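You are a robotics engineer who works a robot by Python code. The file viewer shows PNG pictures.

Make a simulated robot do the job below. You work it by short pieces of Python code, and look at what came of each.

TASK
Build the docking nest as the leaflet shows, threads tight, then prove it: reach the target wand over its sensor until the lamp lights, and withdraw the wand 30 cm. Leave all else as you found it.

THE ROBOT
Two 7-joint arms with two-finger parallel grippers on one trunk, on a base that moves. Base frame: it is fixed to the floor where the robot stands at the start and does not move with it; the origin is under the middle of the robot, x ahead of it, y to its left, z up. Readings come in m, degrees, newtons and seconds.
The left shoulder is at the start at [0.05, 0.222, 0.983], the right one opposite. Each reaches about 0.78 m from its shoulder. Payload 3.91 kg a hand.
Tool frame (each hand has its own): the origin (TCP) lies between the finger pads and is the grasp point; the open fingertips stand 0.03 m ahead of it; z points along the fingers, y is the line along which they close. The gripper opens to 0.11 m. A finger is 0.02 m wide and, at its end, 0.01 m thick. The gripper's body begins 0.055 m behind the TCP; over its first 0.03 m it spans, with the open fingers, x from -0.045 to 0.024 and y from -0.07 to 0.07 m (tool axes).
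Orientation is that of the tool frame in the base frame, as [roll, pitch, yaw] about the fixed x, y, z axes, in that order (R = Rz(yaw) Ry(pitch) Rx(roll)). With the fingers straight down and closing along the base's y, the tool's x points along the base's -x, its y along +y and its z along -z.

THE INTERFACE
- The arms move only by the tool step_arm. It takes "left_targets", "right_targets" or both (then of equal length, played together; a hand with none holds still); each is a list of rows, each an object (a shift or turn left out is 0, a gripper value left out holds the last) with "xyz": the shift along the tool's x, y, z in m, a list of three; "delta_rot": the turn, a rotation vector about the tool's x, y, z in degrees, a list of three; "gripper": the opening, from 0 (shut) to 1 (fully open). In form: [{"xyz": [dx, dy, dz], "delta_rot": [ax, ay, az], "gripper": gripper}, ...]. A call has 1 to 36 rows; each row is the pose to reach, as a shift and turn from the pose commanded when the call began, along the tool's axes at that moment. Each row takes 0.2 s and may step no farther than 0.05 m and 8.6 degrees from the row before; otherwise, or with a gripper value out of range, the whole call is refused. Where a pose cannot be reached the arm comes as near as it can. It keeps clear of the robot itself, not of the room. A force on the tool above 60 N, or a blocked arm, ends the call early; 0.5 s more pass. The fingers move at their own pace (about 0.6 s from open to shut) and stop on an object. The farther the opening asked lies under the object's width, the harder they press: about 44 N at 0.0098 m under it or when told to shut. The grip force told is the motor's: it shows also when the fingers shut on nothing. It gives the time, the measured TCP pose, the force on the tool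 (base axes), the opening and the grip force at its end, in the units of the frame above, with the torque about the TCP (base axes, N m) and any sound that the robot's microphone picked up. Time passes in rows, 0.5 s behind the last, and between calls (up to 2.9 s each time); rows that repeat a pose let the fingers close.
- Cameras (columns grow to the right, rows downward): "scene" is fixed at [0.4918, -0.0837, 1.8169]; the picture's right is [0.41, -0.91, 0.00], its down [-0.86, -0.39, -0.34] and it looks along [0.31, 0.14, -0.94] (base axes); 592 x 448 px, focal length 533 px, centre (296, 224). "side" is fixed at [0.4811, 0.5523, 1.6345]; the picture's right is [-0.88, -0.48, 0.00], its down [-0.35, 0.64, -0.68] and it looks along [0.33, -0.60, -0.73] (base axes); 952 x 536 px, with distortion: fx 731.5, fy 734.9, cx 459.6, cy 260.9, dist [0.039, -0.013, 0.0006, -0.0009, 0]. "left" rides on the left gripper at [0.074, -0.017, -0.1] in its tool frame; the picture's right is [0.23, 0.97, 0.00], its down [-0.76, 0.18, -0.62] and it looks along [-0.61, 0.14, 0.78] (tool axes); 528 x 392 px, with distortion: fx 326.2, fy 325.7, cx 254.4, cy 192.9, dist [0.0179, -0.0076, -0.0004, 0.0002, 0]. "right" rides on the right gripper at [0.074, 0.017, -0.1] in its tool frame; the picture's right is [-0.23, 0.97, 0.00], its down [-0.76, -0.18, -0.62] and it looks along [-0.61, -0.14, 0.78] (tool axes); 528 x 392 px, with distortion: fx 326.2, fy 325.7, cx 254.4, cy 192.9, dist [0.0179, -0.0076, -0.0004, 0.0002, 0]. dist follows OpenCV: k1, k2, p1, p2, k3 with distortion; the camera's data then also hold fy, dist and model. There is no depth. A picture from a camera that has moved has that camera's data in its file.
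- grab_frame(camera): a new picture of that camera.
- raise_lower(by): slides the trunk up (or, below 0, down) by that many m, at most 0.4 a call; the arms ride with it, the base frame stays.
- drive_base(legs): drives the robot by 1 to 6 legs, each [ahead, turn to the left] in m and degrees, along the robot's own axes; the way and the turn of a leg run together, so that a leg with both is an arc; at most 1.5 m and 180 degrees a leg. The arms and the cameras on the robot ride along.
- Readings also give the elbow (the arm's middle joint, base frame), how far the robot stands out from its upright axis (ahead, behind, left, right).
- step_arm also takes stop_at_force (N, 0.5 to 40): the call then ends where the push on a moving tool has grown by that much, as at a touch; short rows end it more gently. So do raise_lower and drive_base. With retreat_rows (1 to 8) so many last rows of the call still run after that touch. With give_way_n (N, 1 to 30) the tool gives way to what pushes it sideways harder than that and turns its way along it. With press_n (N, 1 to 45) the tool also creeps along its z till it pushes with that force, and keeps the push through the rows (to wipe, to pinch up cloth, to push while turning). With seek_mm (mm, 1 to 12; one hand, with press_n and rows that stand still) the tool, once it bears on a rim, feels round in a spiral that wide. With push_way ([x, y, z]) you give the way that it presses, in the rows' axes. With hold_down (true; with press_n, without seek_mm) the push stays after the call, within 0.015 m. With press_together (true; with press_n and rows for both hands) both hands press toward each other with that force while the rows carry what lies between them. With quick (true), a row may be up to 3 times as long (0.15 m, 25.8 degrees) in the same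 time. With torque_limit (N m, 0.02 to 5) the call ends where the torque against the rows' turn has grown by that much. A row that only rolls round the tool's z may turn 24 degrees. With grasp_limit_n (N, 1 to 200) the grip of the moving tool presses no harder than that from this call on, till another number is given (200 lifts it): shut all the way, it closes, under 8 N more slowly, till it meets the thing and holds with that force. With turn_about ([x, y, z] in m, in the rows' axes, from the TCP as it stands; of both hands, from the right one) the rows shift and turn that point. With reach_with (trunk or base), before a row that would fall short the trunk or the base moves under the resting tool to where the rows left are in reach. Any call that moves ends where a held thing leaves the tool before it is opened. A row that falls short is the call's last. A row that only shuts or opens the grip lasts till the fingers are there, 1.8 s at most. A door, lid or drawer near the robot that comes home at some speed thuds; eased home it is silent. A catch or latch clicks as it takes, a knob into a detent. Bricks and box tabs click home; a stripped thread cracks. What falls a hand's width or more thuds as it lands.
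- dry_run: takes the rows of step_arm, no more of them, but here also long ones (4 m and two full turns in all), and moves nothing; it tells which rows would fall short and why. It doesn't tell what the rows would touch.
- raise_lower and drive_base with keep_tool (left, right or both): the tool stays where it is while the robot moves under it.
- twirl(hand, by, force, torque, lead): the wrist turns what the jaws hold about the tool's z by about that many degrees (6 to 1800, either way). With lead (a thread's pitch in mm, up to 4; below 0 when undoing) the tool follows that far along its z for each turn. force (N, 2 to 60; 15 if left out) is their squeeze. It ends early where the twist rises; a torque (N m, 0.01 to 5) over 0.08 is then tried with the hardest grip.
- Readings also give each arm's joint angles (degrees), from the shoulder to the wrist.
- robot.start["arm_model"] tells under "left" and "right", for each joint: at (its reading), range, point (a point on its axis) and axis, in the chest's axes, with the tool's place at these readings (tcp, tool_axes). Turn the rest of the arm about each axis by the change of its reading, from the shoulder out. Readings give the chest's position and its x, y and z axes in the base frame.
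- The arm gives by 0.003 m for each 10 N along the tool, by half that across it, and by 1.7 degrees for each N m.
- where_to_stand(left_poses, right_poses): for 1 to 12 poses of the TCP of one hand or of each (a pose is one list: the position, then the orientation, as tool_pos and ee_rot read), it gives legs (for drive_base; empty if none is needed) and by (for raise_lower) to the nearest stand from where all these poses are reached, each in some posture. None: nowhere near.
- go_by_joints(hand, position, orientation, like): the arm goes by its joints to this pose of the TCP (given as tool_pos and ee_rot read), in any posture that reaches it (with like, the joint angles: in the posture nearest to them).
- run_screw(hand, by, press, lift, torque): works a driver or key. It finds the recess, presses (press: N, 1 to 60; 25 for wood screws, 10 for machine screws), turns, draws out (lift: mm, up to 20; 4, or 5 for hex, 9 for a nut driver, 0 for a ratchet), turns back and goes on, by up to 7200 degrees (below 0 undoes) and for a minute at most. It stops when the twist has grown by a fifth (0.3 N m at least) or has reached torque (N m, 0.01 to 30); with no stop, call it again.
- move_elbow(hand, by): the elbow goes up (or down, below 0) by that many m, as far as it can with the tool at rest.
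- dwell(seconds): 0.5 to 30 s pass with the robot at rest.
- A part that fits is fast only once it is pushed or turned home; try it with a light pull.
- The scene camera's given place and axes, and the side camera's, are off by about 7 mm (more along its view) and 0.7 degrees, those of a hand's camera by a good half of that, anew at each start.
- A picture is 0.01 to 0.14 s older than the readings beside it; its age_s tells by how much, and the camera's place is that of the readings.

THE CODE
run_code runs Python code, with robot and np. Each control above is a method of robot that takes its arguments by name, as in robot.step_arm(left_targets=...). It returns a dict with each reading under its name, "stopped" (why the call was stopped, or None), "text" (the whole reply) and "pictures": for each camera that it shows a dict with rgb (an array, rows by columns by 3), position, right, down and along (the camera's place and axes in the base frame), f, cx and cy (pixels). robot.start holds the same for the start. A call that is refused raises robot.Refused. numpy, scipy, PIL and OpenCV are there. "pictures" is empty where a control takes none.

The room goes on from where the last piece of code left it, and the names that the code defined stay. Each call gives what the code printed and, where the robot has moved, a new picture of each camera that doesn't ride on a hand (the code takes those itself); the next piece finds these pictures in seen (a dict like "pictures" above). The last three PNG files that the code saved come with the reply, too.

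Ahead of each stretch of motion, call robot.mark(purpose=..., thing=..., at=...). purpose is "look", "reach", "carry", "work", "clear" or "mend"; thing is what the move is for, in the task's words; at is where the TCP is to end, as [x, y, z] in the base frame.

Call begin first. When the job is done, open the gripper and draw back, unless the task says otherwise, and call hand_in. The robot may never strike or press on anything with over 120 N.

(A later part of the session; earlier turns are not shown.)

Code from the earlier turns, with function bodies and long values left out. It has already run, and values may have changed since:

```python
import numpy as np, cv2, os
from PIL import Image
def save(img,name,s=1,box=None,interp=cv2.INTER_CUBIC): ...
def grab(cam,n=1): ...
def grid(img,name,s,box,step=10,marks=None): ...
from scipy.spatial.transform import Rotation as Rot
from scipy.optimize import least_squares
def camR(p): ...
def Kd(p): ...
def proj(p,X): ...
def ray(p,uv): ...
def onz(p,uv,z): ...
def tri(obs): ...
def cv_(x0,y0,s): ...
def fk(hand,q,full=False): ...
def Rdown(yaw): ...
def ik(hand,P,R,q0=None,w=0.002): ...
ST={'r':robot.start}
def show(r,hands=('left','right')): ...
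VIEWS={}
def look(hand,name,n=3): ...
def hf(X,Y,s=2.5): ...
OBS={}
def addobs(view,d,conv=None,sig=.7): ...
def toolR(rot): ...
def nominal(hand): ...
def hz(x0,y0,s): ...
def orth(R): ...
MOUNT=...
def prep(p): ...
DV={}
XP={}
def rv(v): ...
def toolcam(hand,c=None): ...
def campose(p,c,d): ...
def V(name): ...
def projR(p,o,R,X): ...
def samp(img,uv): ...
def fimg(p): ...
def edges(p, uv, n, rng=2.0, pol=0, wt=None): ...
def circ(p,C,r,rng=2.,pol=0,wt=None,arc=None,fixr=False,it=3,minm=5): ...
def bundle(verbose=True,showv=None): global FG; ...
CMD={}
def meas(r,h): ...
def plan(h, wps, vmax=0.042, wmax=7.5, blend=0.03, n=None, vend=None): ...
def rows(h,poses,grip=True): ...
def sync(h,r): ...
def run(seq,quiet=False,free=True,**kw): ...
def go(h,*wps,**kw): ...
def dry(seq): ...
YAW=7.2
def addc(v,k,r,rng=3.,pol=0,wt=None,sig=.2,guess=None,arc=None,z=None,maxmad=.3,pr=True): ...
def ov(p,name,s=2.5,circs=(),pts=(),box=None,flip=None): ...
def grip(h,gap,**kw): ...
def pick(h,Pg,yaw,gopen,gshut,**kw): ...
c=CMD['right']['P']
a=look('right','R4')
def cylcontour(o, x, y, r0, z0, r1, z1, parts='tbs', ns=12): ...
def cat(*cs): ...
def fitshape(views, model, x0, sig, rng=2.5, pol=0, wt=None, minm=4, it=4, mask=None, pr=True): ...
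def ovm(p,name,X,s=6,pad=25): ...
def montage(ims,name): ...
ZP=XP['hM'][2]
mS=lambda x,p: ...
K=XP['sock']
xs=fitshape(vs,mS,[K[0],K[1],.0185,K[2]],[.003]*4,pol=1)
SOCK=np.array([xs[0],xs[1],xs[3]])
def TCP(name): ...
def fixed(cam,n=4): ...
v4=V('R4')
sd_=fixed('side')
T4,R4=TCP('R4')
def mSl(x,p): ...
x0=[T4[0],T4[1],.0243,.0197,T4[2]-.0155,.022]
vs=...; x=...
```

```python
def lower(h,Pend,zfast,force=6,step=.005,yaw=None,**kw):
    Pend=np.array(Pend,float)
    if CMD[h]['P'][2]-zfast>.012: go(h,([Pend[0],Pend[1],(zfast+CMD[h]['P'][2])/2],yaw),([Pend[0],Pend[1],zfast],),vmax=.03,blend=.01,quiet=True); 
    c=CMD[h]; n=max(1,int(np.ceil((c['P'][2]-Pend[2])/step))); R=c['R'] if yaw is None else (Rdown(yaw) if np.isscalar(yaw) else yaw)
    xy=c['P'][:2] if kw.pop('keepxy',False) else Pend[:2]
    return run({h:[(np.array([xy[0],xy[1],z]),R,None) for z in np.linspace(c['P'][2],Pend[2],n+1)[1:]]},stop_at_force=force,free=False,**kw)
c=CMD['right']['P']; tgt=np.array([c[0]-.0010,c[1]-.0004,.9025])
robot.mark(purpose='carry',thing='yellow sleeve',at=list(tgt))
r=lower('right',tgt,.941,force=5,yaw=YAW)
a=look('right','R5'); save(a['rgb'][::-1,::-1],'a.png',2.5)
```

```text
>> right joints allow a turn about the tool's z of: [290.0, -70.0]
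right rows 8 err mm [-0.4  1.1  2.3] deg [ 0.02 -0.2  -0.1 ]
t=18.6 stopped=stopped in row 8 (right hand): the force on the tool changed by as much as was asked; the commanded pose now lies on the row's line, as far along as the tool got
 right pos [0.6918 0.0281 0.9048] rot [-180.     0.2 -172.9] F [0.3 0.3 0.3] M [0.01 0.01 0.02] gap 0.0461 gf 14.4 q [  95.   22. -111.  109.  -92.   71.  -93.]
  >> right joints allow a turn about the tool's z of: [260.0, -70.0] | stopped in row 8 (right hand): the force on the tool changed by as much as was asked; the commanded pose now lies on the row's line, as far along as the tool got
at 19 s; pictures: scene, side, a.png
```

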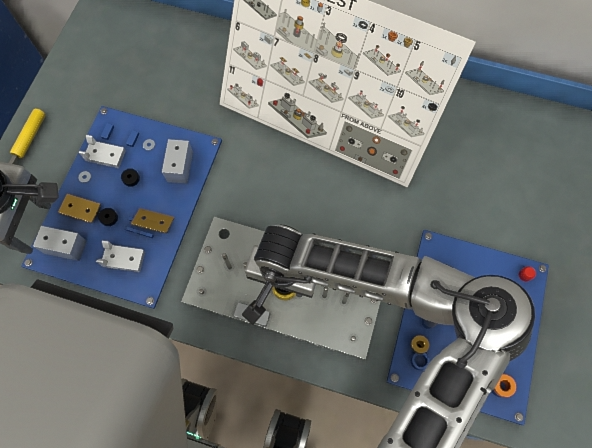

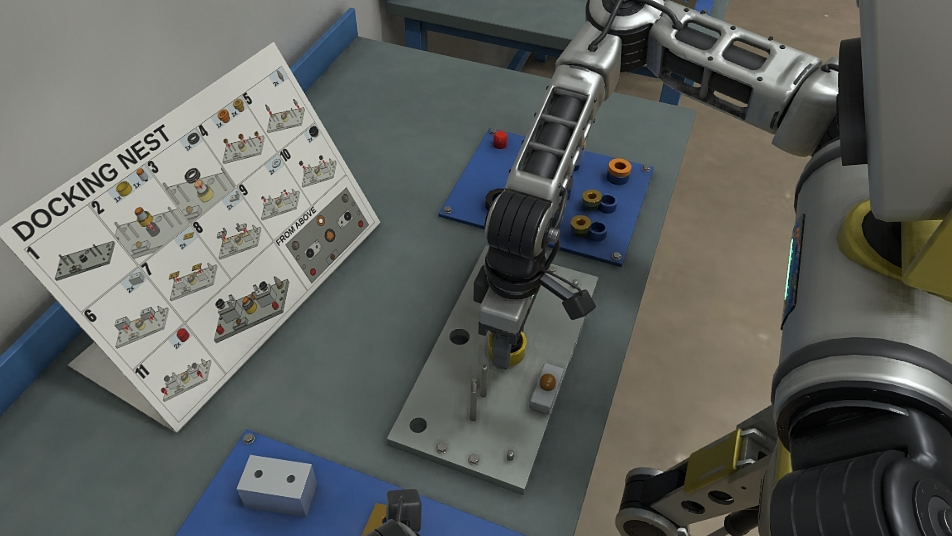

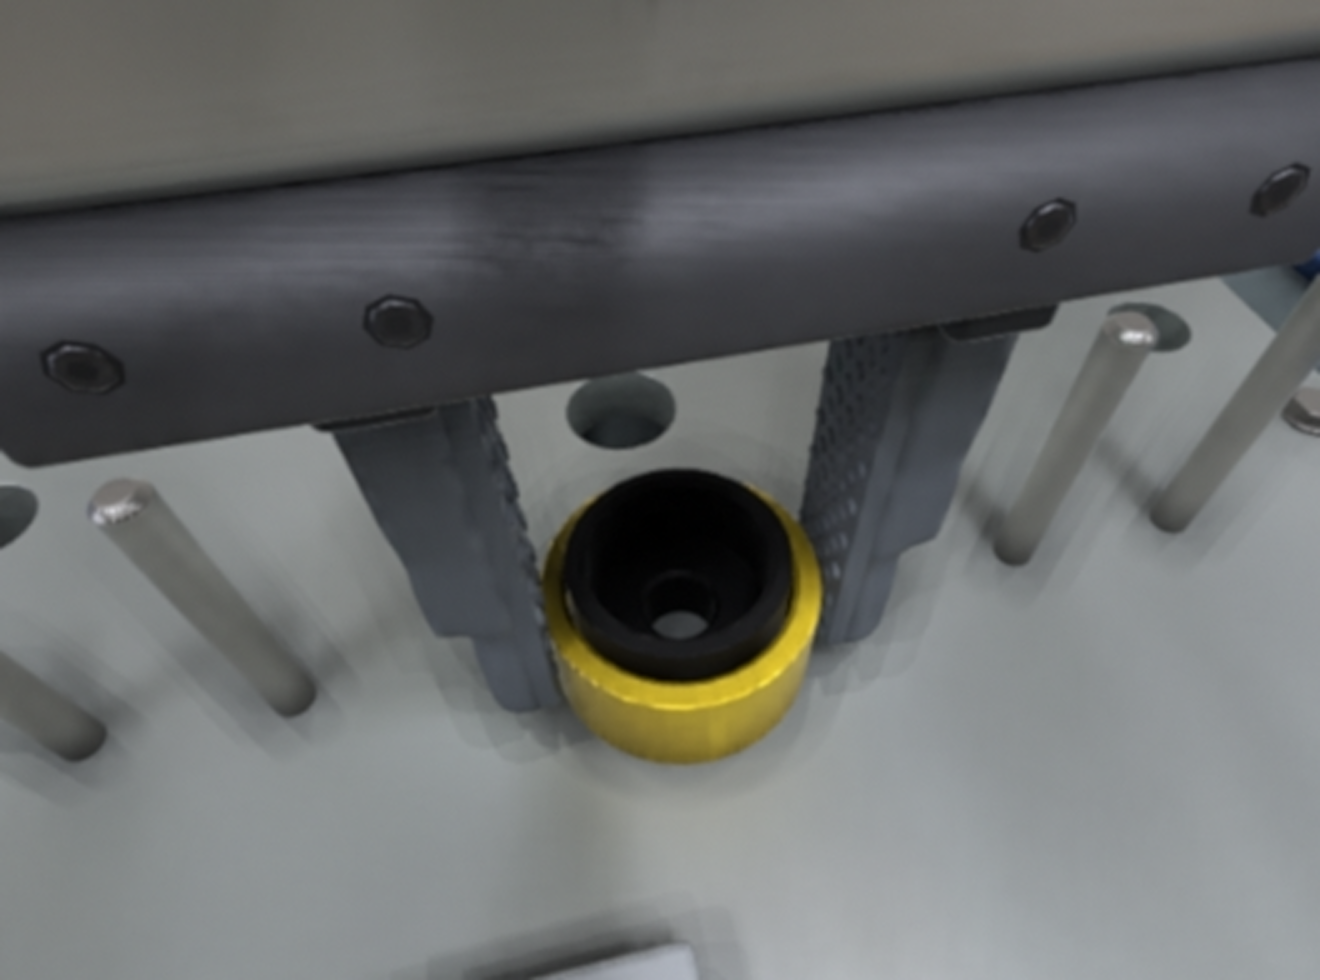

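```python
def gam(img,g=.45): return (255*(img/255.)**g).astype(np.uint8)
a=grab('right',8); save(gam(a['rgb'][::-1,::-1],.4),'b.png',8,(205,170,340,300))
CMD['right'].update(P=np.array([tgt[0],tgt[1],.9045]),R=Rdown(YAW),var=.0004**2)
_lower=lower
def lower(h,Pend,zfast,force=6,step=.005,yaw=None,**kw):
    R0=CMD[h]['R'] if yaw is None else (Rdown(yaw) if np.isscalar(yaw) else yaw)
    r=_lower(h,Pend,zfast,force,step,yaw,**kw)
    if r['stopped'] and 'on the row' in r['stopped']:
        CMD[h].update(P=np.array([Pend[0],Pend[1],r[h+'_tool_pos'][2]]),R=R0,var=.0004**2)
    return r
addc('R5','hM',.0131,3,1); addobs('R5',dict(sLI=(117,494),sRI=(1133,323)),hf,1.)
SD=bundle(showv=['R5','R4']); 
for k in ('sensor','hM','grom'): print(k,XP[k])
def release(h,gap,up,*wps,**kw):
    c=CMD[h]; P0,R0,g0=c['P'].copy(),c['R'],c['g']
    c['g']=gap/.11; pl=[(P0,R0,gap/.11)]+plan(h,[(P0+[0,0,up],)]+list(wps),**kw); c['g']=g0
    return run({h:pl})
S=XP['sensor']
robot.mark(purpose='reach',thing='sensor',at=[S[0],S[1],.985])
r=release('right',.058,.075,([.70,-.02,1.0],),([S[0]-.01,S[1]+.06,1.0],YAW,.052),([S[0],S[1],.985],))
a=look('right','R6'); save(a['rgb'][::-1,::-1],'a.png',2.5)
```

```text
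R5 hM d [2.79 0.28] r 13.17 mad 0.11 n 0.85 
right finger res [-0.08 -0.3   0.04 -0.14 -0.02 -0.18 -0.02  0.6 ]
left finger res [ 0.04  0.26 -0.08 -0.4  -0.03  0.25  0.09 -0.06]
scene [  9.56  -3.14 -10.21] [ 0.27 -0.27  0.17] sd [2.32 1.73 1.19] [0.14 0.1  0.05]
side [-2.19 -2.22  5.74] [-0.09  0.08 -0.19] sd [2.33 1.32 2.05] [0.12 0.13 0.11]
left [-1.34  0.59  3.  ] [ 0.13 -0.4   0.14] sd [0.5  0.23 0.87] [0.08 0.07 0.05]
right [-0.81 -2.06 -2.93] [0.11 0.7  0.11] sd [0.47 0.26 0.91] [0.08 0.07 0.05]
FG [0.0098 0.03   0.0013] [0.0001 0.0007 0.0003]
R5 3 rms 0.32 [] [-0.09 -1.07 -0.22]
R4 11 rms 0.41 [] [ 0.2   0.51 -0.11]
sensor [ 0.7629 -0.3666  0.9099]
hM [0.7575 0.0358 0.8659]
grom [ 0.6886 -0.3762  0.8827]
right rows 15 err mm [-0.  -0.1  0.9] deg [0.2  0.03 0.2 ]
t=22.4 stopped=None
 right pos [ 0.7629 -0.3667  0.9859] rot [ 179.8    0.  -172.6] F [ 0.5 -0.3  0.3] M [-0.01  0.    0.01] gap 0.0523 gf 0.1 q [ 104.   82. -105.  100.  -88.   88. -162.]
  >> right joints allow a turn about the tool's z of: [330.0, -10.0]
at 22 s; pictures: scene, side, b.png, a.png
```

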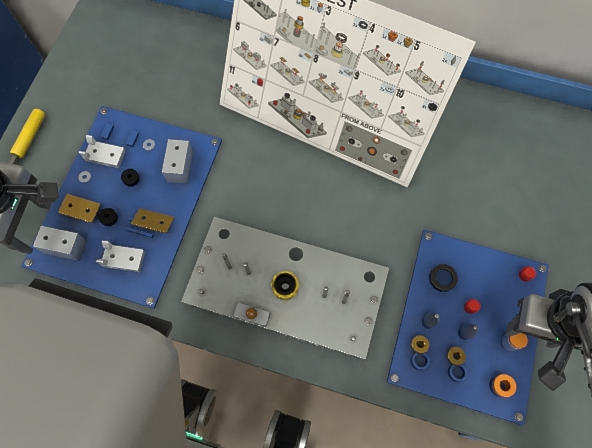

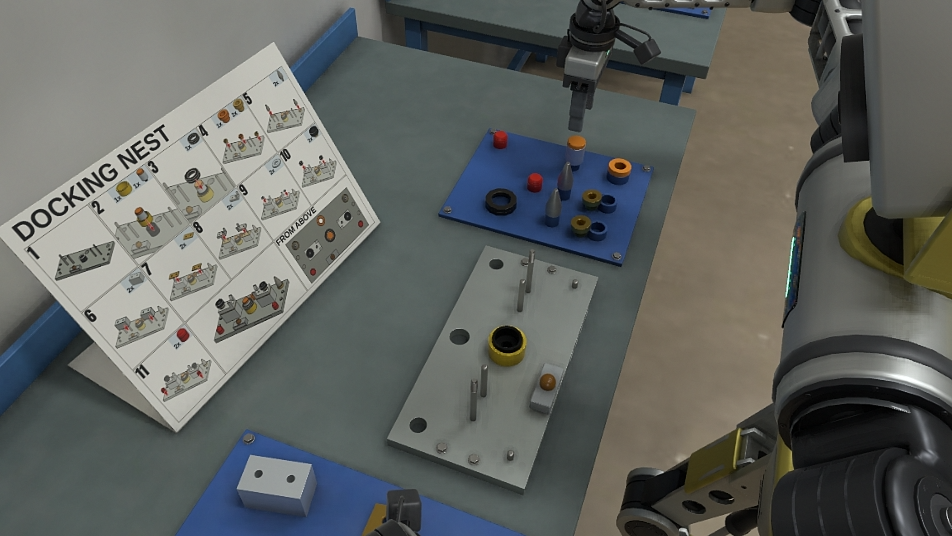

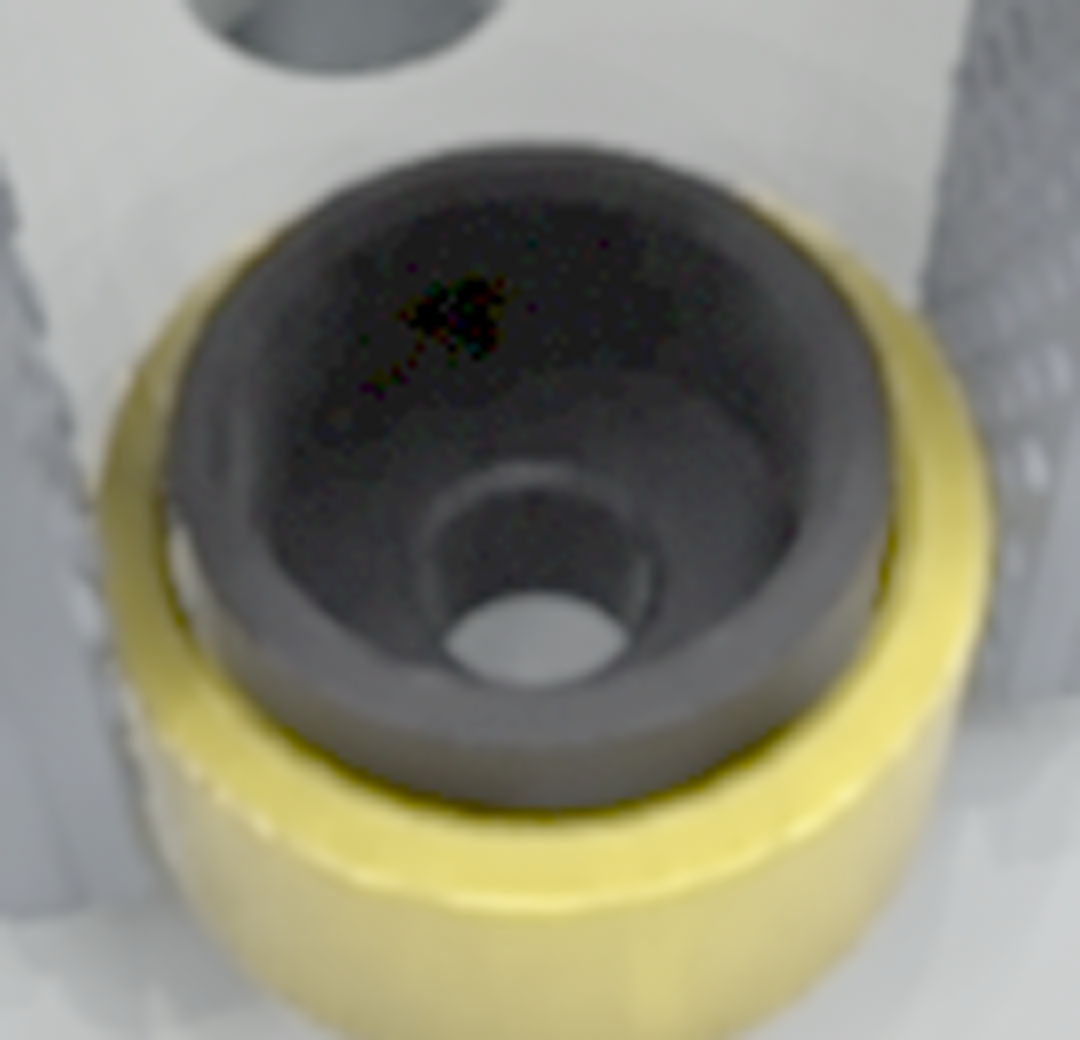

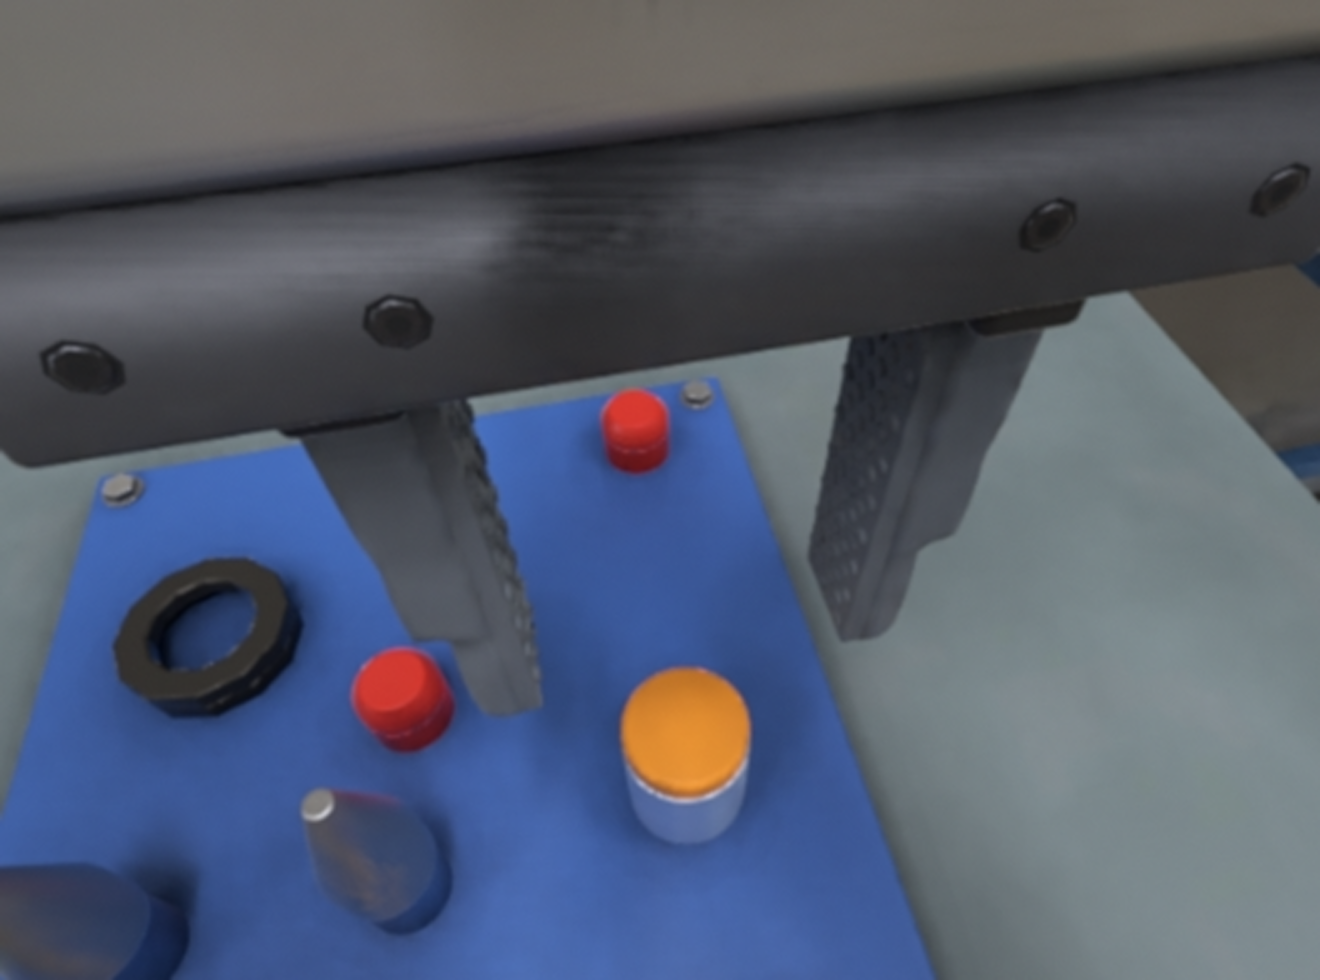

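```python
addobs('R6',dict(tR_FL=(121,485),tR_FR=(697,391),pin2=(317,803)),hf,.6); addobs('R6',dict(ring=(202,627),cap1=(391,680),cap2=(634,409)),hf,1.)
SD=bundle(showv=['R6'])
vs=[V(n) for n in ('S0','D0','R0','R1','R6')]
S=XP['sensor']
def mSe(x,p): return cylcontour(p['position'],x[0],x[1],x[2],x[4],x[2],x[3],'tbs')
x=fitshape(vs,mSe,[S[0],S[1],.015,S[2],S[2]-.04],[.002,.002,.001,.002,.003],rng=2.5,wt=(1,0,-1))
xSe=x
montage([ovm(p,None,mSe(x,p)[0],6,12) for p in vs],'a.png')
print(TCP('R6')[0],CMD['right']['P'])
```

```text
Traceback (most recent call last):
  File "code14", line 35, in bundle
    r0,J=add(fun,list(range(ci,ci+6))+(list(range(di,di+6)) if di else []))
         ~~~^^^^^^^^^^^^^^^^^^^^^^^^^^^^^^^^^^^^^^^^^^^^^^^^^^^^^^^^^^^^^^^
  File "code14", line 25, in add
    r0=fun(x); J=np.zeros((len(r0),N))
  File "code14", line 34, in fun
    o,R=campose(p,y[ci:ci+6],y[di:di+6] if di else None); return ((projR(p,o,R,y[o0:].reshape(-1,3)[i])-a[:,:2])/a[:,2:]).ravel()
        ~~~~~~~^^^^^^^^^^^^^^^^^^^^^^^^^^^^^^^^^^^^^^^^^
  File "code11", line 22, in campose
    mp,mR=MOUNT[p['hand']]; Rt=rv(d[3:])@p['R0']; return p['P0']+d[:3]+Rt@(mp+c[:3]),Rt@mR@rv(c[3:])
                                         ~^^^^^^
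KeyError: 'R0'
at 22 s; pictures: none, as the robot has not moved
```

```python
def look(hand,name,n=3):
    p=grab(hand,n); p['hand']=hand; p['tcp']=np.array(ST['r'][hand+'_tool_pos']); p['rot']=np.array(ST['r'][hand+'_ee_rot']); p['cmd']=CMD[hand]['P'].copy(); prep(p); VIEWS[name]=p; return p
prep(VIEWS['R6'])
SD=bundle(showv=['R6'])
vs=[V(n) for n in ('S0','D0','R0','R1','R6')]
S=XP['sensor']
def mSe(x,p): return cylcontour(p['position'],x[0],x[1],x[2],x[4],x[2],x[3],'tbs')
x=fitshape(vs,mSe,[S[0],S[1],.015,S[2],S[2]-.04],[.002,.002,.001,.002,.003],rng=2.5,wt=(1,0,-1))
xSe=x
montage([ovm(p,None,mSe(x,p)[0],6,12) for p in vs],'a.png')
print(TCP('R6')[0],CMD['right']['P'])
```

```text
right finger res [-0.08 -0.28  0.05 -0.12 -0.03 -0.2  -0.02  0.57]
left finger res [ 0.03  0.27 -0.09 -0.38 -0.03  0.24  0.1  -0.08]
scene [  9.58  -3.14 -10.08] [ 0.27 -0.27  0.17] sd [2.31 1.71 1.18] [0.14 0.1  0.05]
side [-2.58 -1.94  5.35] [-0.06  0.06 -0.18] sd [2.31 1.3  2.03] [0.12 0.13 0.11]
left [-1.33  0.59  2.99] [ 0.12 -0.4   0.13] sd [0.49 0.23 0.87] [0.08 0.07 0.05]
right [-0.8  -2.04 -2.95] [0.11 0.7  0.09] sd [0.47 0.26 0.91] [0.08 0.07 0.05]
FG [0.0099 0.03   0.0013] [0.0001 0.0007 0.0003]
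R6 6 rms 0.49 [] [-0.16  0.07 -0.23]
fit [ 763.84 -366.39   13.79  909.99  872.12] sd [0.32 0.58 0.41 2.   0.76] | mad [(0.05, 2), (0.38, 2), (0.15, 22), (0.12, 20), None]
[ 0.7633 -0.3672  0.9851] [ 0.7629 -0.3666  0.9853]
at 22 s; pictures: a.png
```

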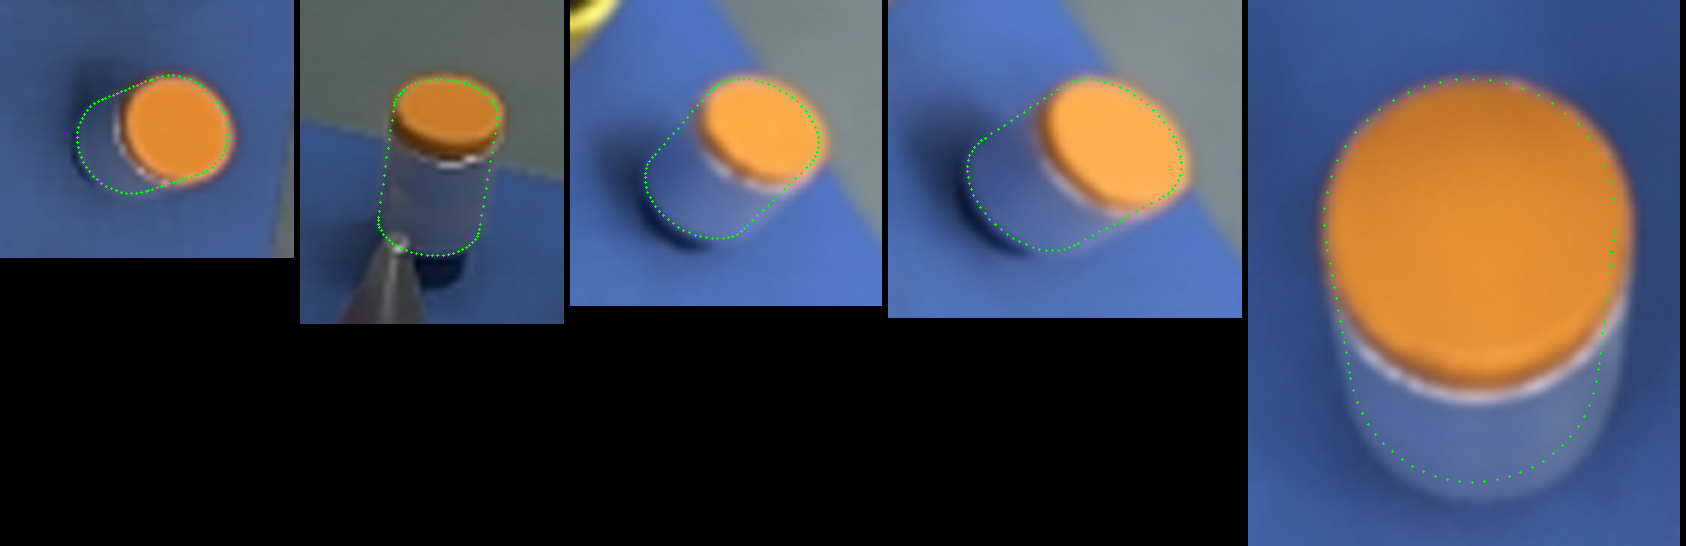

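```python
LUM=np.array([.3,.59,.11])
x=fitshape(vs,mSe,[S[0],S[1],.015,S[2],S[2]-.04],[.002,.002,.001,.002,.003],rng=2.5,wt=-LUM,minm=2)
xSe=x
montage([ovm(p,None,mSe(x,p)[0],6,12) for p in vs],'a.png')
```

```text
fit [ 763.02 -367.03   14.86  909.92  872.24] sd [0.05 0.04 0.04 0.14 0.15] | mad [(0.3, 81), (0.22, 74), (0.17, 76), (0.18, 75), (0.23, 83)]
at 22 s; pictures: a.png
```

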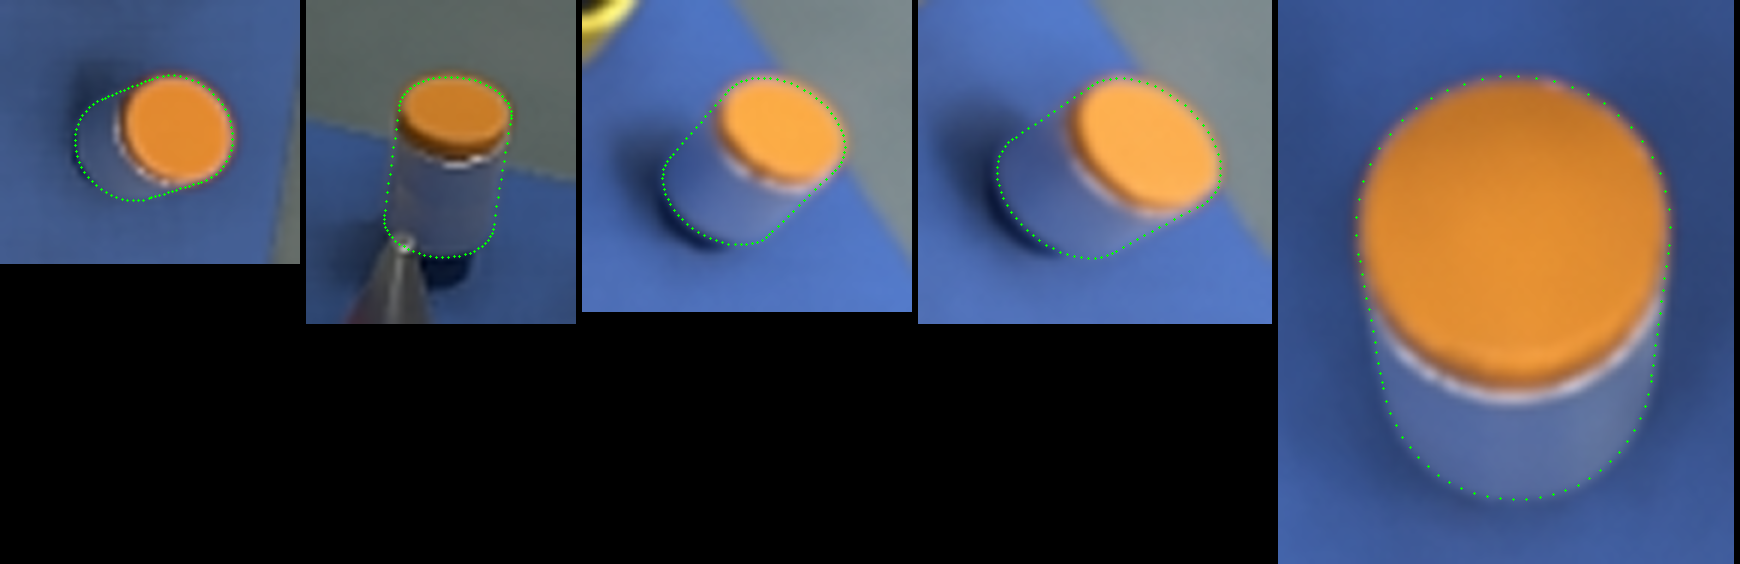

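```python
def anchor(h,name,var=.0003**2):
    Pv,Rv=TCP(name); CMD[h]['P']=Pv.copy(); CMD[h]['var']=var; CMD[h]['R']=orth(Rv+CMD[h]['R'])
anchor('right','R6')
Pg=[xSe[0],xSe[1],.925]
robot.mark(purpose='reach',thing='sensor',at=Pg)
r=pick('right',Pg,YAW,.046,.017)
a=look('right','R7'); 
if .024<r['right_finger_gap']<.032:
    K=SOCK
    robot.mark(purpose='carry',thing='sensor',at=[K[0],K[1],.931])
    r=go('right',([Pg[0],Pg[1],.955],),vmax=.02,quiet=True) if False else None
    r=go('right',([Pg[0],Pg[1],.985],),([Pg[0]-.01,Pg[1]+.05,1.025],),([K[0]+.005,K[1]-.03,1.025],),([K[0],K[1],.995],),blend=.02)
    b=look('right','R8'); save(b['rgb'][::-1,::-1],'b.png',2.5)
save(a['rgb'][::-1,::-1],'a.png',2.5)
```

```text
right rows 6 err mm [0.7 0.5 0.4] deg [ 0.09  0.11 -0.  ]
t=24.2 stopped=None
 right pos [ 0.7637 -0.3665  0.9254] rot [ 179.9   -0.1 -172.8] F [ 0.   0.8 -0.2] M [-0.03 -0.04 -0.02] gap 0.0288 gf 44.4 q [  96.   81. -108.   99.  -91.   78. -162.]
  >> right joints allow a turn about the tool's z of: [330.0, -10.0]
right rows 14 err mm [-1.   1.6 -1.6] deg [-0.14 -0.07  0.1 ]
t=27.4 stopped=None
 right pos [0.692  0.0288 0.9934] rot [-179.9    0.  -172.7] F [ 0.3  0.4 -0.8] M [ 0.    0.02 -0.05] gap 0.0288 gf 43.8 q [ 105.   23. -104.  111.  -80.   78.  -95.]
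  >> right joints allow a turn about the tool's z of: [300.0, -70.0]
at 27 s; pictures: scene, side, b.png, a.png
```

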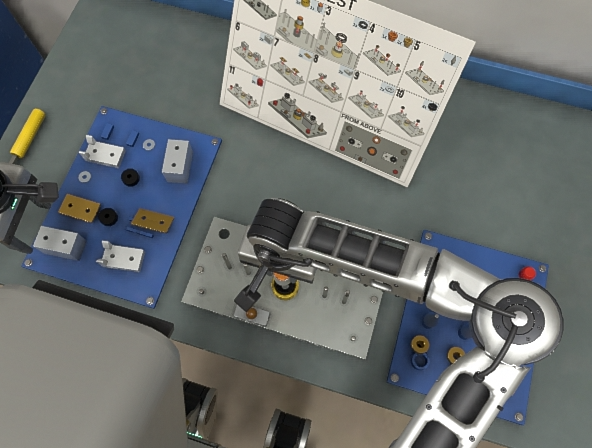

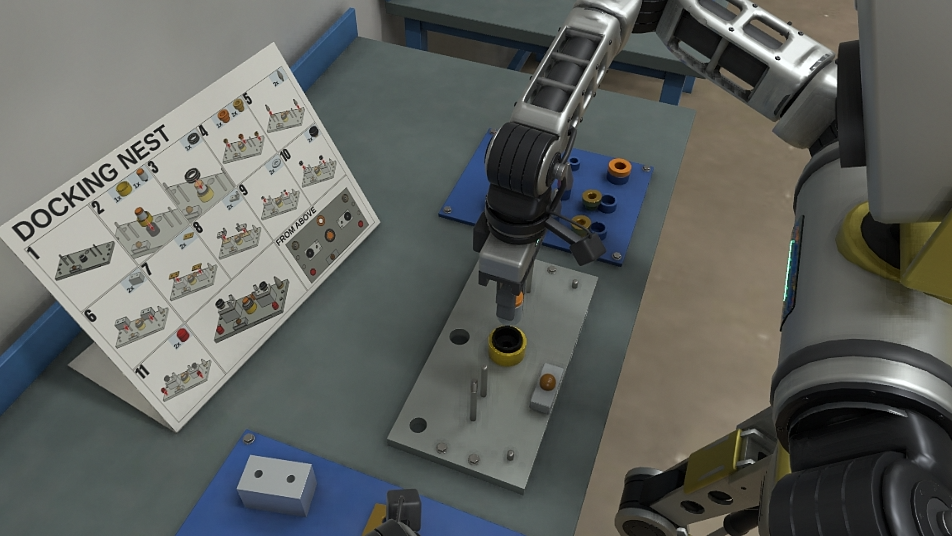

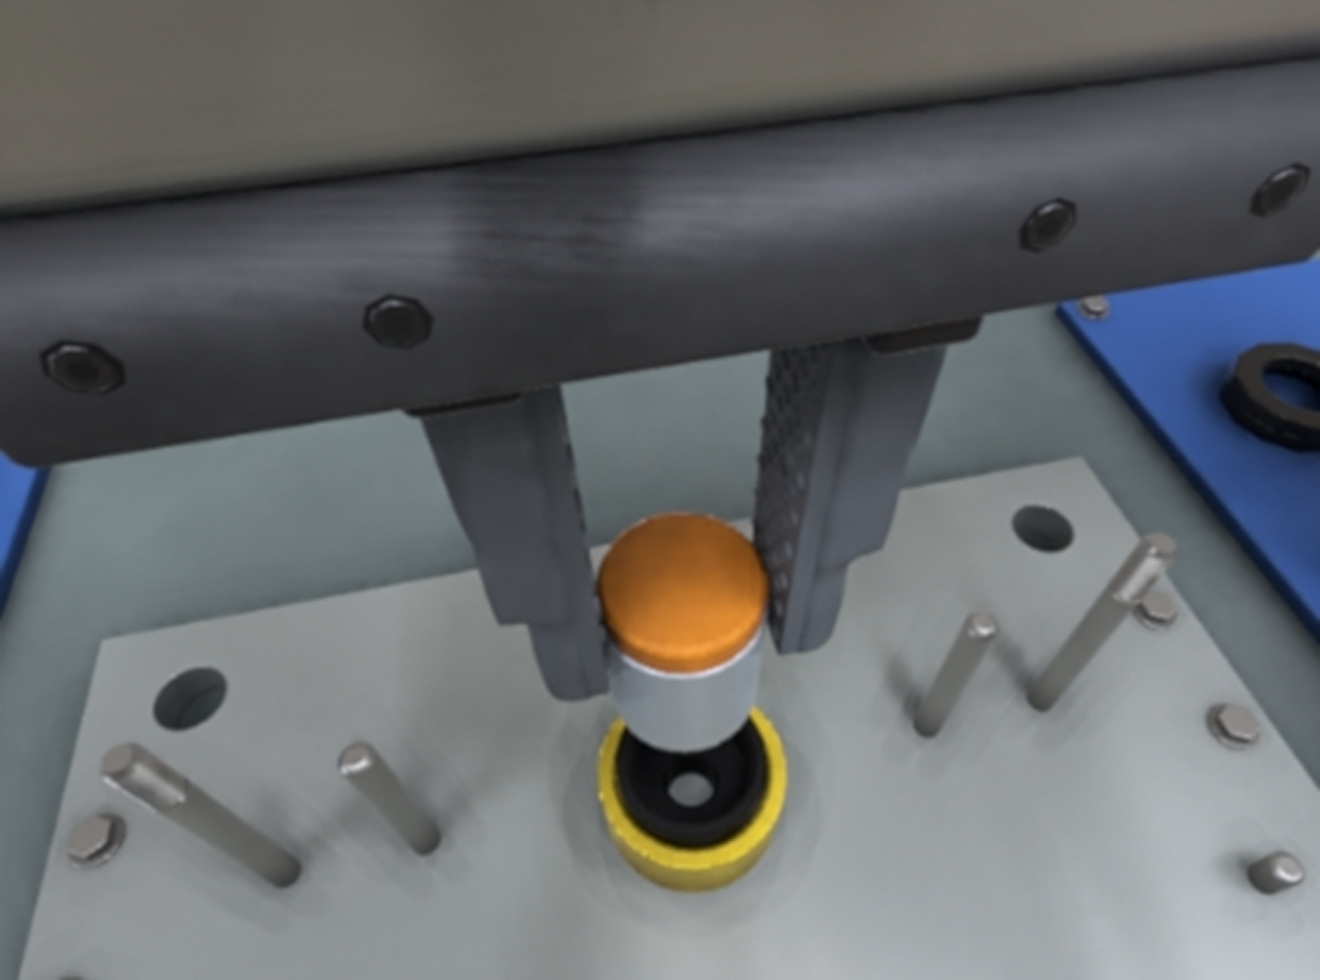

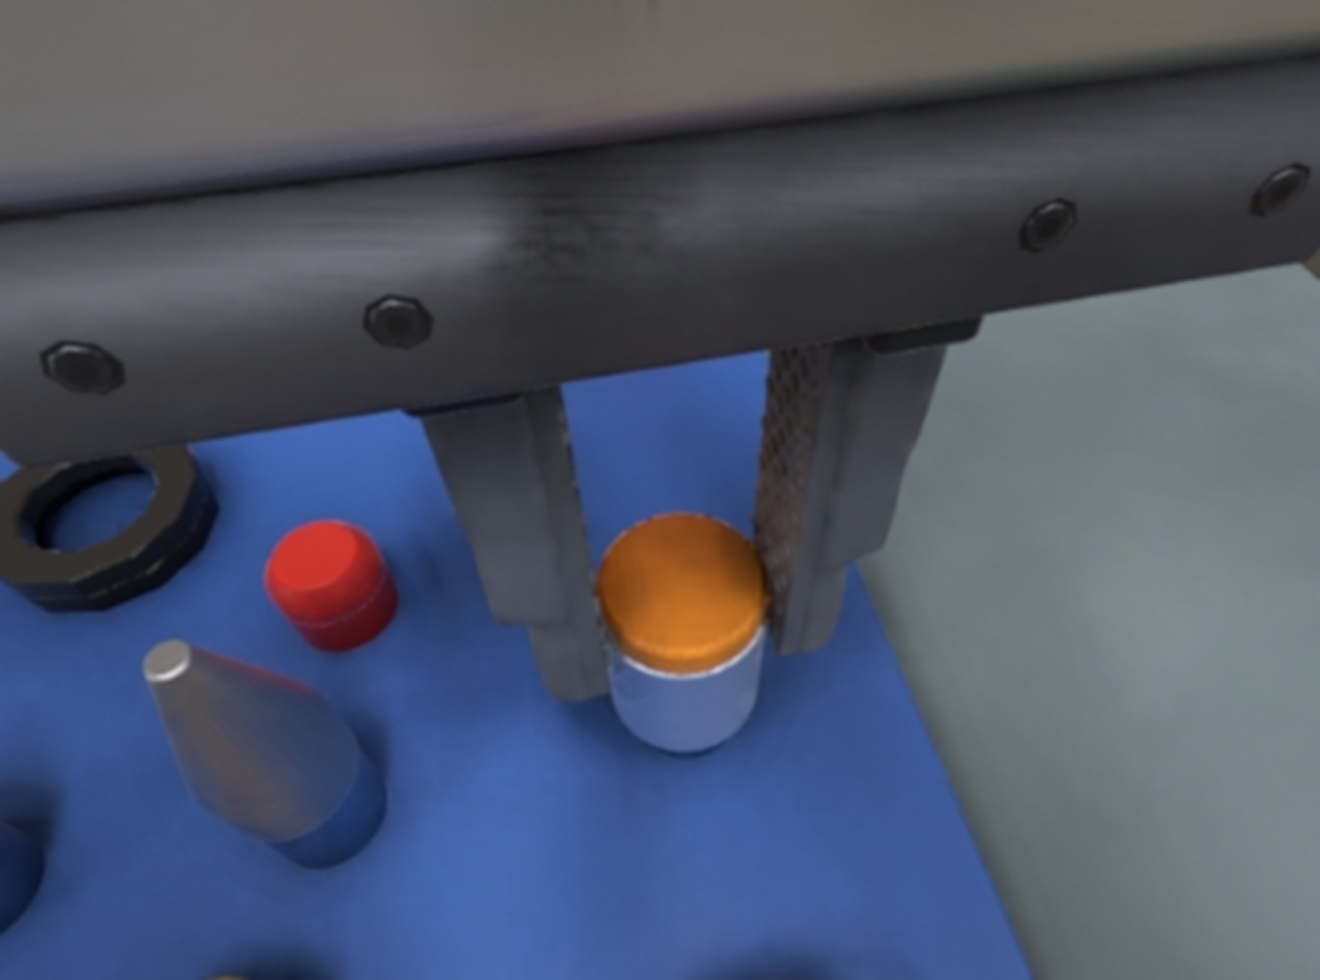

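```python
addc('R8','hL',.0101,3,1); addc('R8','hR',.0101,3,1)
addobs('R8',dict(pFL=(102,639),pFR=(1081,457),sLO=(120,762),sLI=(356,755),sRI=(983,623),sRO=(1160,545),bRN=(1238,719),bLF=(92,837),tR_FL=(1096,302),gR=(1288,865)),hf,.7)
SD=bundle(showv=['R8'])
ZP=XP['hM'][2]; STUD={}
vs=[V(n) for n in ('D0','R4','R8','R5','L0','R0')]
for k,z1 in (('sLO',.925),('sLI',.918),('sRI',.918),('sRO',.925)):
    m=lambda x,p: cylcontour(p['position'],x[0],x[1],x[2],ZP,x[2],z1,'sb',ns=25)
    STUD[k]=fitshape(vs,m,[XP[k][0],XP[k][1],.004],[.001,.001,.001],rng=2.,wt=LUM,minm=2)
ims=[]
for p in vs[1:4]:
    ims.append(ov(p,None,1.5,pts=[np.vstack([cylcontour(p['position'],x[0],x[1],x[2],ZP,x[2],.92,'sb',ns=6)[0][::3] for x in STUD.values()])]))
montage(ims[:2],'a.png')
T8,R8=TCP('R8'); v8=V('R8'); print(T8,CMD['right']['P'],Rot.from_matrix(R8).as_euler('xyz',degrees=True))
def mH(x,p): return cylcontour(p['position'],x[0],x[1],x[2],x[3]-x[4],x[2],x[3],'tb')
x=fitshape([v8],mH,[T8[0],T8[1],.015,T8[2]-.0153,.0377],[.002,.002,.0005,.0005,.0005],rng=2.5); print('offset',(x[:2]-T8[:2])*1e3)
ovm(v8,'b.png',mH(x,v8)[0],6)
for k in ('hL','hM','hR'): print(XP[k])
mS2=lambda x,p: cylcontour(p['position'],x[0],x[1],x[2],ZP,x[2],x[3],'b' if p['hand']=='right' and p['tcp'][2]<1.1 else 'tbs')
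xs=fitshape([V(n) for n in ('S0','D0','L0','R0','R4')],mS2,xs,[.003]*4,pol=1); SOCK=np.array([xs[0],xs[1],xs[3]])
```

```text
R8 hL d [ 0.78 -0.22] r 10.17 mad 0.08 n 1.00 
R8 hR d [-0.38  0.37] r 10.09 mad 0.05 n 1.00 
right finger res [-0.07 -0.31  0.05 -0.15 -0.04 -0.17 -0.04  0.61]
left finger res [ 0.01  0.26 -0.12 -0.39 -0.02  0.24  0.11 -0.07]
scene [  9.79  -3.07 -10.11] [ 0.25 -0.27  0.16] sd [2.3  1.7  1.17] [0.13 0.1  0.05]
side [-2.63 -2.05  5.24] [-0.06  0.06 -0.19] sd [2.28 1.27 1.98] [0.11 0.13 0.1 ]
left [-1.38  0.62  3.03] [ 0.13 -0.4   0.13] sd [0.48 0.23 0.86] [0.08 0.07 0.05]
right [-0.89 -2.07 -2.87] [0.12 0.7  0.11] sd [0.46 0.26 0.9 ] [0.08 0.07 0.05]
FG [0.0098 0.0299 0.0012] [0.0001 0.0007 0.0003]
R8 12 rms 0.41 [] [ 0.22 -0.05 -0.56]
fit [684.66 135.43   3.69] sd [0.02 0.03 0.01] | mad [(0.06, 80), (0.17, 80), (0.16, 80), (0.22, 48), (0.1, 66), (0.11, 78)]
fit [689.14  99.64   3.78] sd [0.02 0.02 0.01] | mad [(0.1, 80), (0.23, 77), (0.25, 74), (0.19, 76), (0.12, 70), (0.11, 73)]
fit [707.15 -43.17   3.74] sd [0.03 0.03 0.02] | mad [(0.12, 80), (0.12, 73), (0.14, 73), (0.24, 75), (0.14, 77), (0.07, 80)]
fit [711.71 -78.92   3.68] sd [0.03 0.03 0.01] | mad [(0.1, 77), (0.07, 76), (0.15, 78), (0.25, 71), (0.13, 80), (0.07, 75)]
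[0.6924 0.029  0.9934] [0.6927 0.0276 0.9946] [-179.8894   -0.0261 -172.6956]
fit [692.27  28.87  14.8  978.16  37.83] sd [0.3  0.05 0.08 0.48 0.34] | mad [(0.2, 56)]
offset [-0.1058 -0.1124]
[0.7379 0.1745 0.8659]
[0.7575 0.0358 0.8659]
[ 0.7731 -0.1034  0.8659]
fit [693.11  27.57  18.6  895.8 ] sd [0.04 0.03 0.03 0.16] | mad [(0.09, 84), (0.11, 84), (0.13, 84), (0.12, 84), (0.2, 30)]
at 27 s; pictures: a.png, b.png
```

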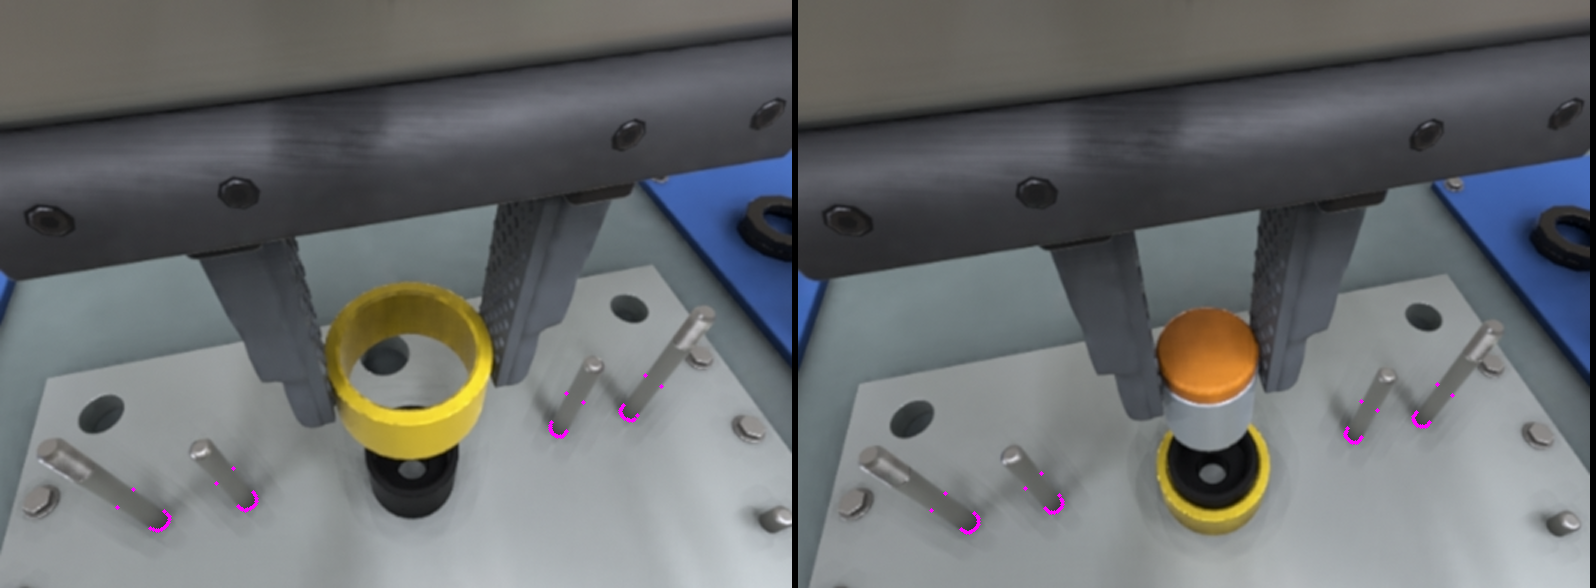

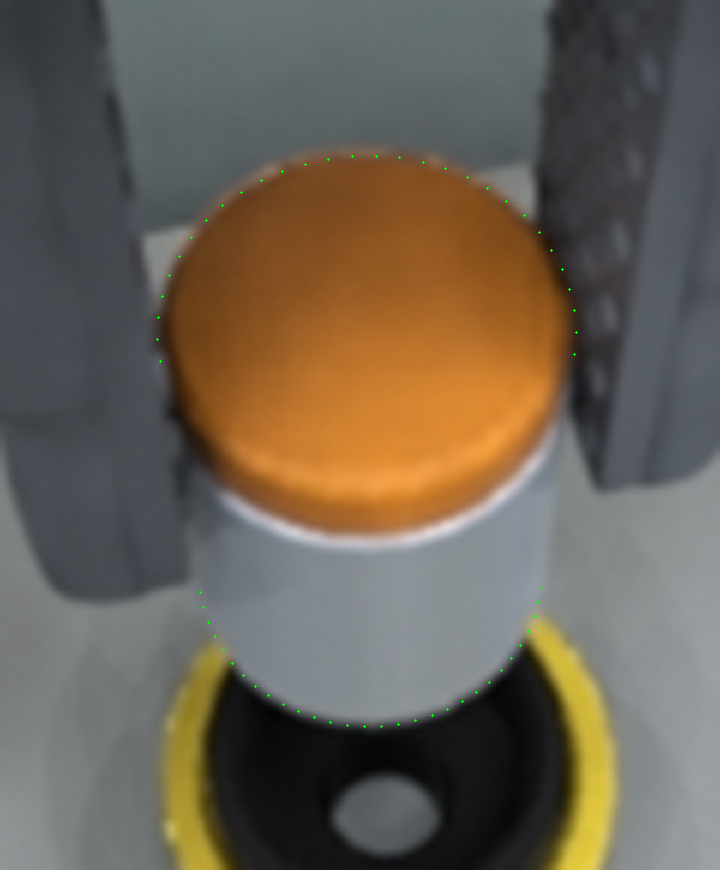

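```python
def boxhull(pt,lo,hi):
    c=np.array([[x,y,z] for x in (lo[0],hi[0]) for y in (lo[1],hi[1]) for z in (lo[2],hi[2])]); return cv2.convexHull(proj(pt,c).astype(np.int32))
def occl(hand,gap,held=None):
    pt=toolcam(hand); m=np.zeros((392,528),np.uint8)
    e=proj(pt,np.array([[.024,y,-.0535] for y in np.linspace(-.07,.07,8)]))
    if hand=='right': poly=[(-20,391-125/2.5*2-0),(0,0)]
    line={'right':[(527,391-190),(0,391-108)],'left':[(527,391-88),(0,391-164)]}[hand]
    cv2.fillPoly(m,[np.int32([line[0],line[1],(0,391),(527,391)])],1)
    for s in (1,-1):
        a,b=sorted([s*gap/2,s*(gap/2+.012)]); cv2.fillConvexPoly(m,boxhull(pt,[-.011,a,-.04],[.011,b,.031]),1)
        a,b=sorted([s*gap/2,s*(gap/2+.021)]); cv2.fillConvexPoly(m,boxhull(pt,[-.012,a,-.05],[.012,b,.008]),1)
    if held is not None: cv2.fillConvexPoly(m,boxhull(pt,*held),1)
    return cv2.dilate(m,np.ones((7,7),np.uint8))
def line3(A,B,n,Nn):
    t=np.linspace(.03,.97,n)[:,None]; d=(B-A)/np.linalg.norm(B-A); return A+(B-A)*t,np.tile(d,(n,1)),np.tile(Nn,(n,1))
def circle3(C,r,n=36):
    t=np.linspace(0,2*np.pi,n,endpoint=False); D=np.c_[np.cos(t),np.sin(t),0*t]; return np.array(C)+r*D,np.c_[-np.sin(t),np.cos(t),0*t],D
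# plate frame
PU=np.array([STUD['sLO'][1]-STUD['sRO'][1],STUD['sRO'][0]-STUD['sLO'][0],0]); PU/=np.linalg.norm(PU); PV=np.array([-PU[1],PU[0],0]); YAW=float(np.degrees(np.arctan2(PU[1],PU[0]))); print('yaw',YAW)
PO=np.array([SOCK[0],SOCK[1],ZP])
def toP(X): d=np.array(X)-PO[:len(X)]; return np.array([d[:2]@PU[:2],d[:2]@PV[:2]]+([d[2]] if len(X)>2 else []))
def frP(u,v,z=0): return PO+u*PU+v*PV+[0,0,z]
for k in ('hL','hM','hR','gL','gR','pFL','pFR','pNL','pNR','sLO','sLI','sRI','sRO'): print(k,toP(XP[k])*1e3)
for k in STUD: print(k,toP(STUD[k][:2])*1e3)
anchor('right','R8')
robot.mark(purpose='carry',thing='sensor',at=[SOCK[0],SOCK[1],.931])
r=go('right',([SOCK[0],SOCK[1],.975],YAW),([SOCK[0],SOCK[1],.956],),vmax=.02)
a=look('right','R9'); m=occl('right',.029,([-.016,-.016,.014],[.016,.016,.055])); im=a['rgb'].copy(); im[m>0]//=2; save(im[::-1,::-1],'a.png',2.5)
```

```text
yaw 7.193222482637995
hL [ 62.8339 140.1119  -0.0015]
hM [64.9428  0.0876  0.    ]
hR [  62.9327 -139.9293   -0.0133]
gL [-53.5221 139.5867  12.5893]
gR [ -52.7275 -139.5875   12.5846]
pFL [ 90.2607 170.4066   0.0049]
pFR [  89.8612 -169.7846   -0.0032]
pNL [-79.7162 170.4871   0.0001]
pNR [ -79.7503 -169.9181   -0.0015]
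sLO [  4.7628 107.764   80.5716]
sLI [ 5.2571 71.7386 60.1365]
sRI [  5.2186 -71.9253  60.1319]
sRO [   5.2382 -107.8118   80.5862]
sLO [  5.1234 108.0655]
sLI [ 5.0857 71.994 ]
sRI [  5.0735 -71.9443]
sRO [   5.1234 -107.982 ]
right rows 4 err mm [ 0.3 -0.1  0.4] deg [-0.1  -0.01  0.11]
t=28.6 stopped=None
 right pos [0.6934 0.0275 0.9564] rot [-179.9    0.  -172.7] F [-0.9  0.1 -0.7] M [ 0.03  0.01 -0.01] gap 0.0288 gf 44.3 q [ 101.   23. -107.  111.  -85.   75.  -95.]
  >> right joints allow a turn about the tool's z of: [270.0, -70.0]
at 29 s; pictures: scene, side, a.png
```

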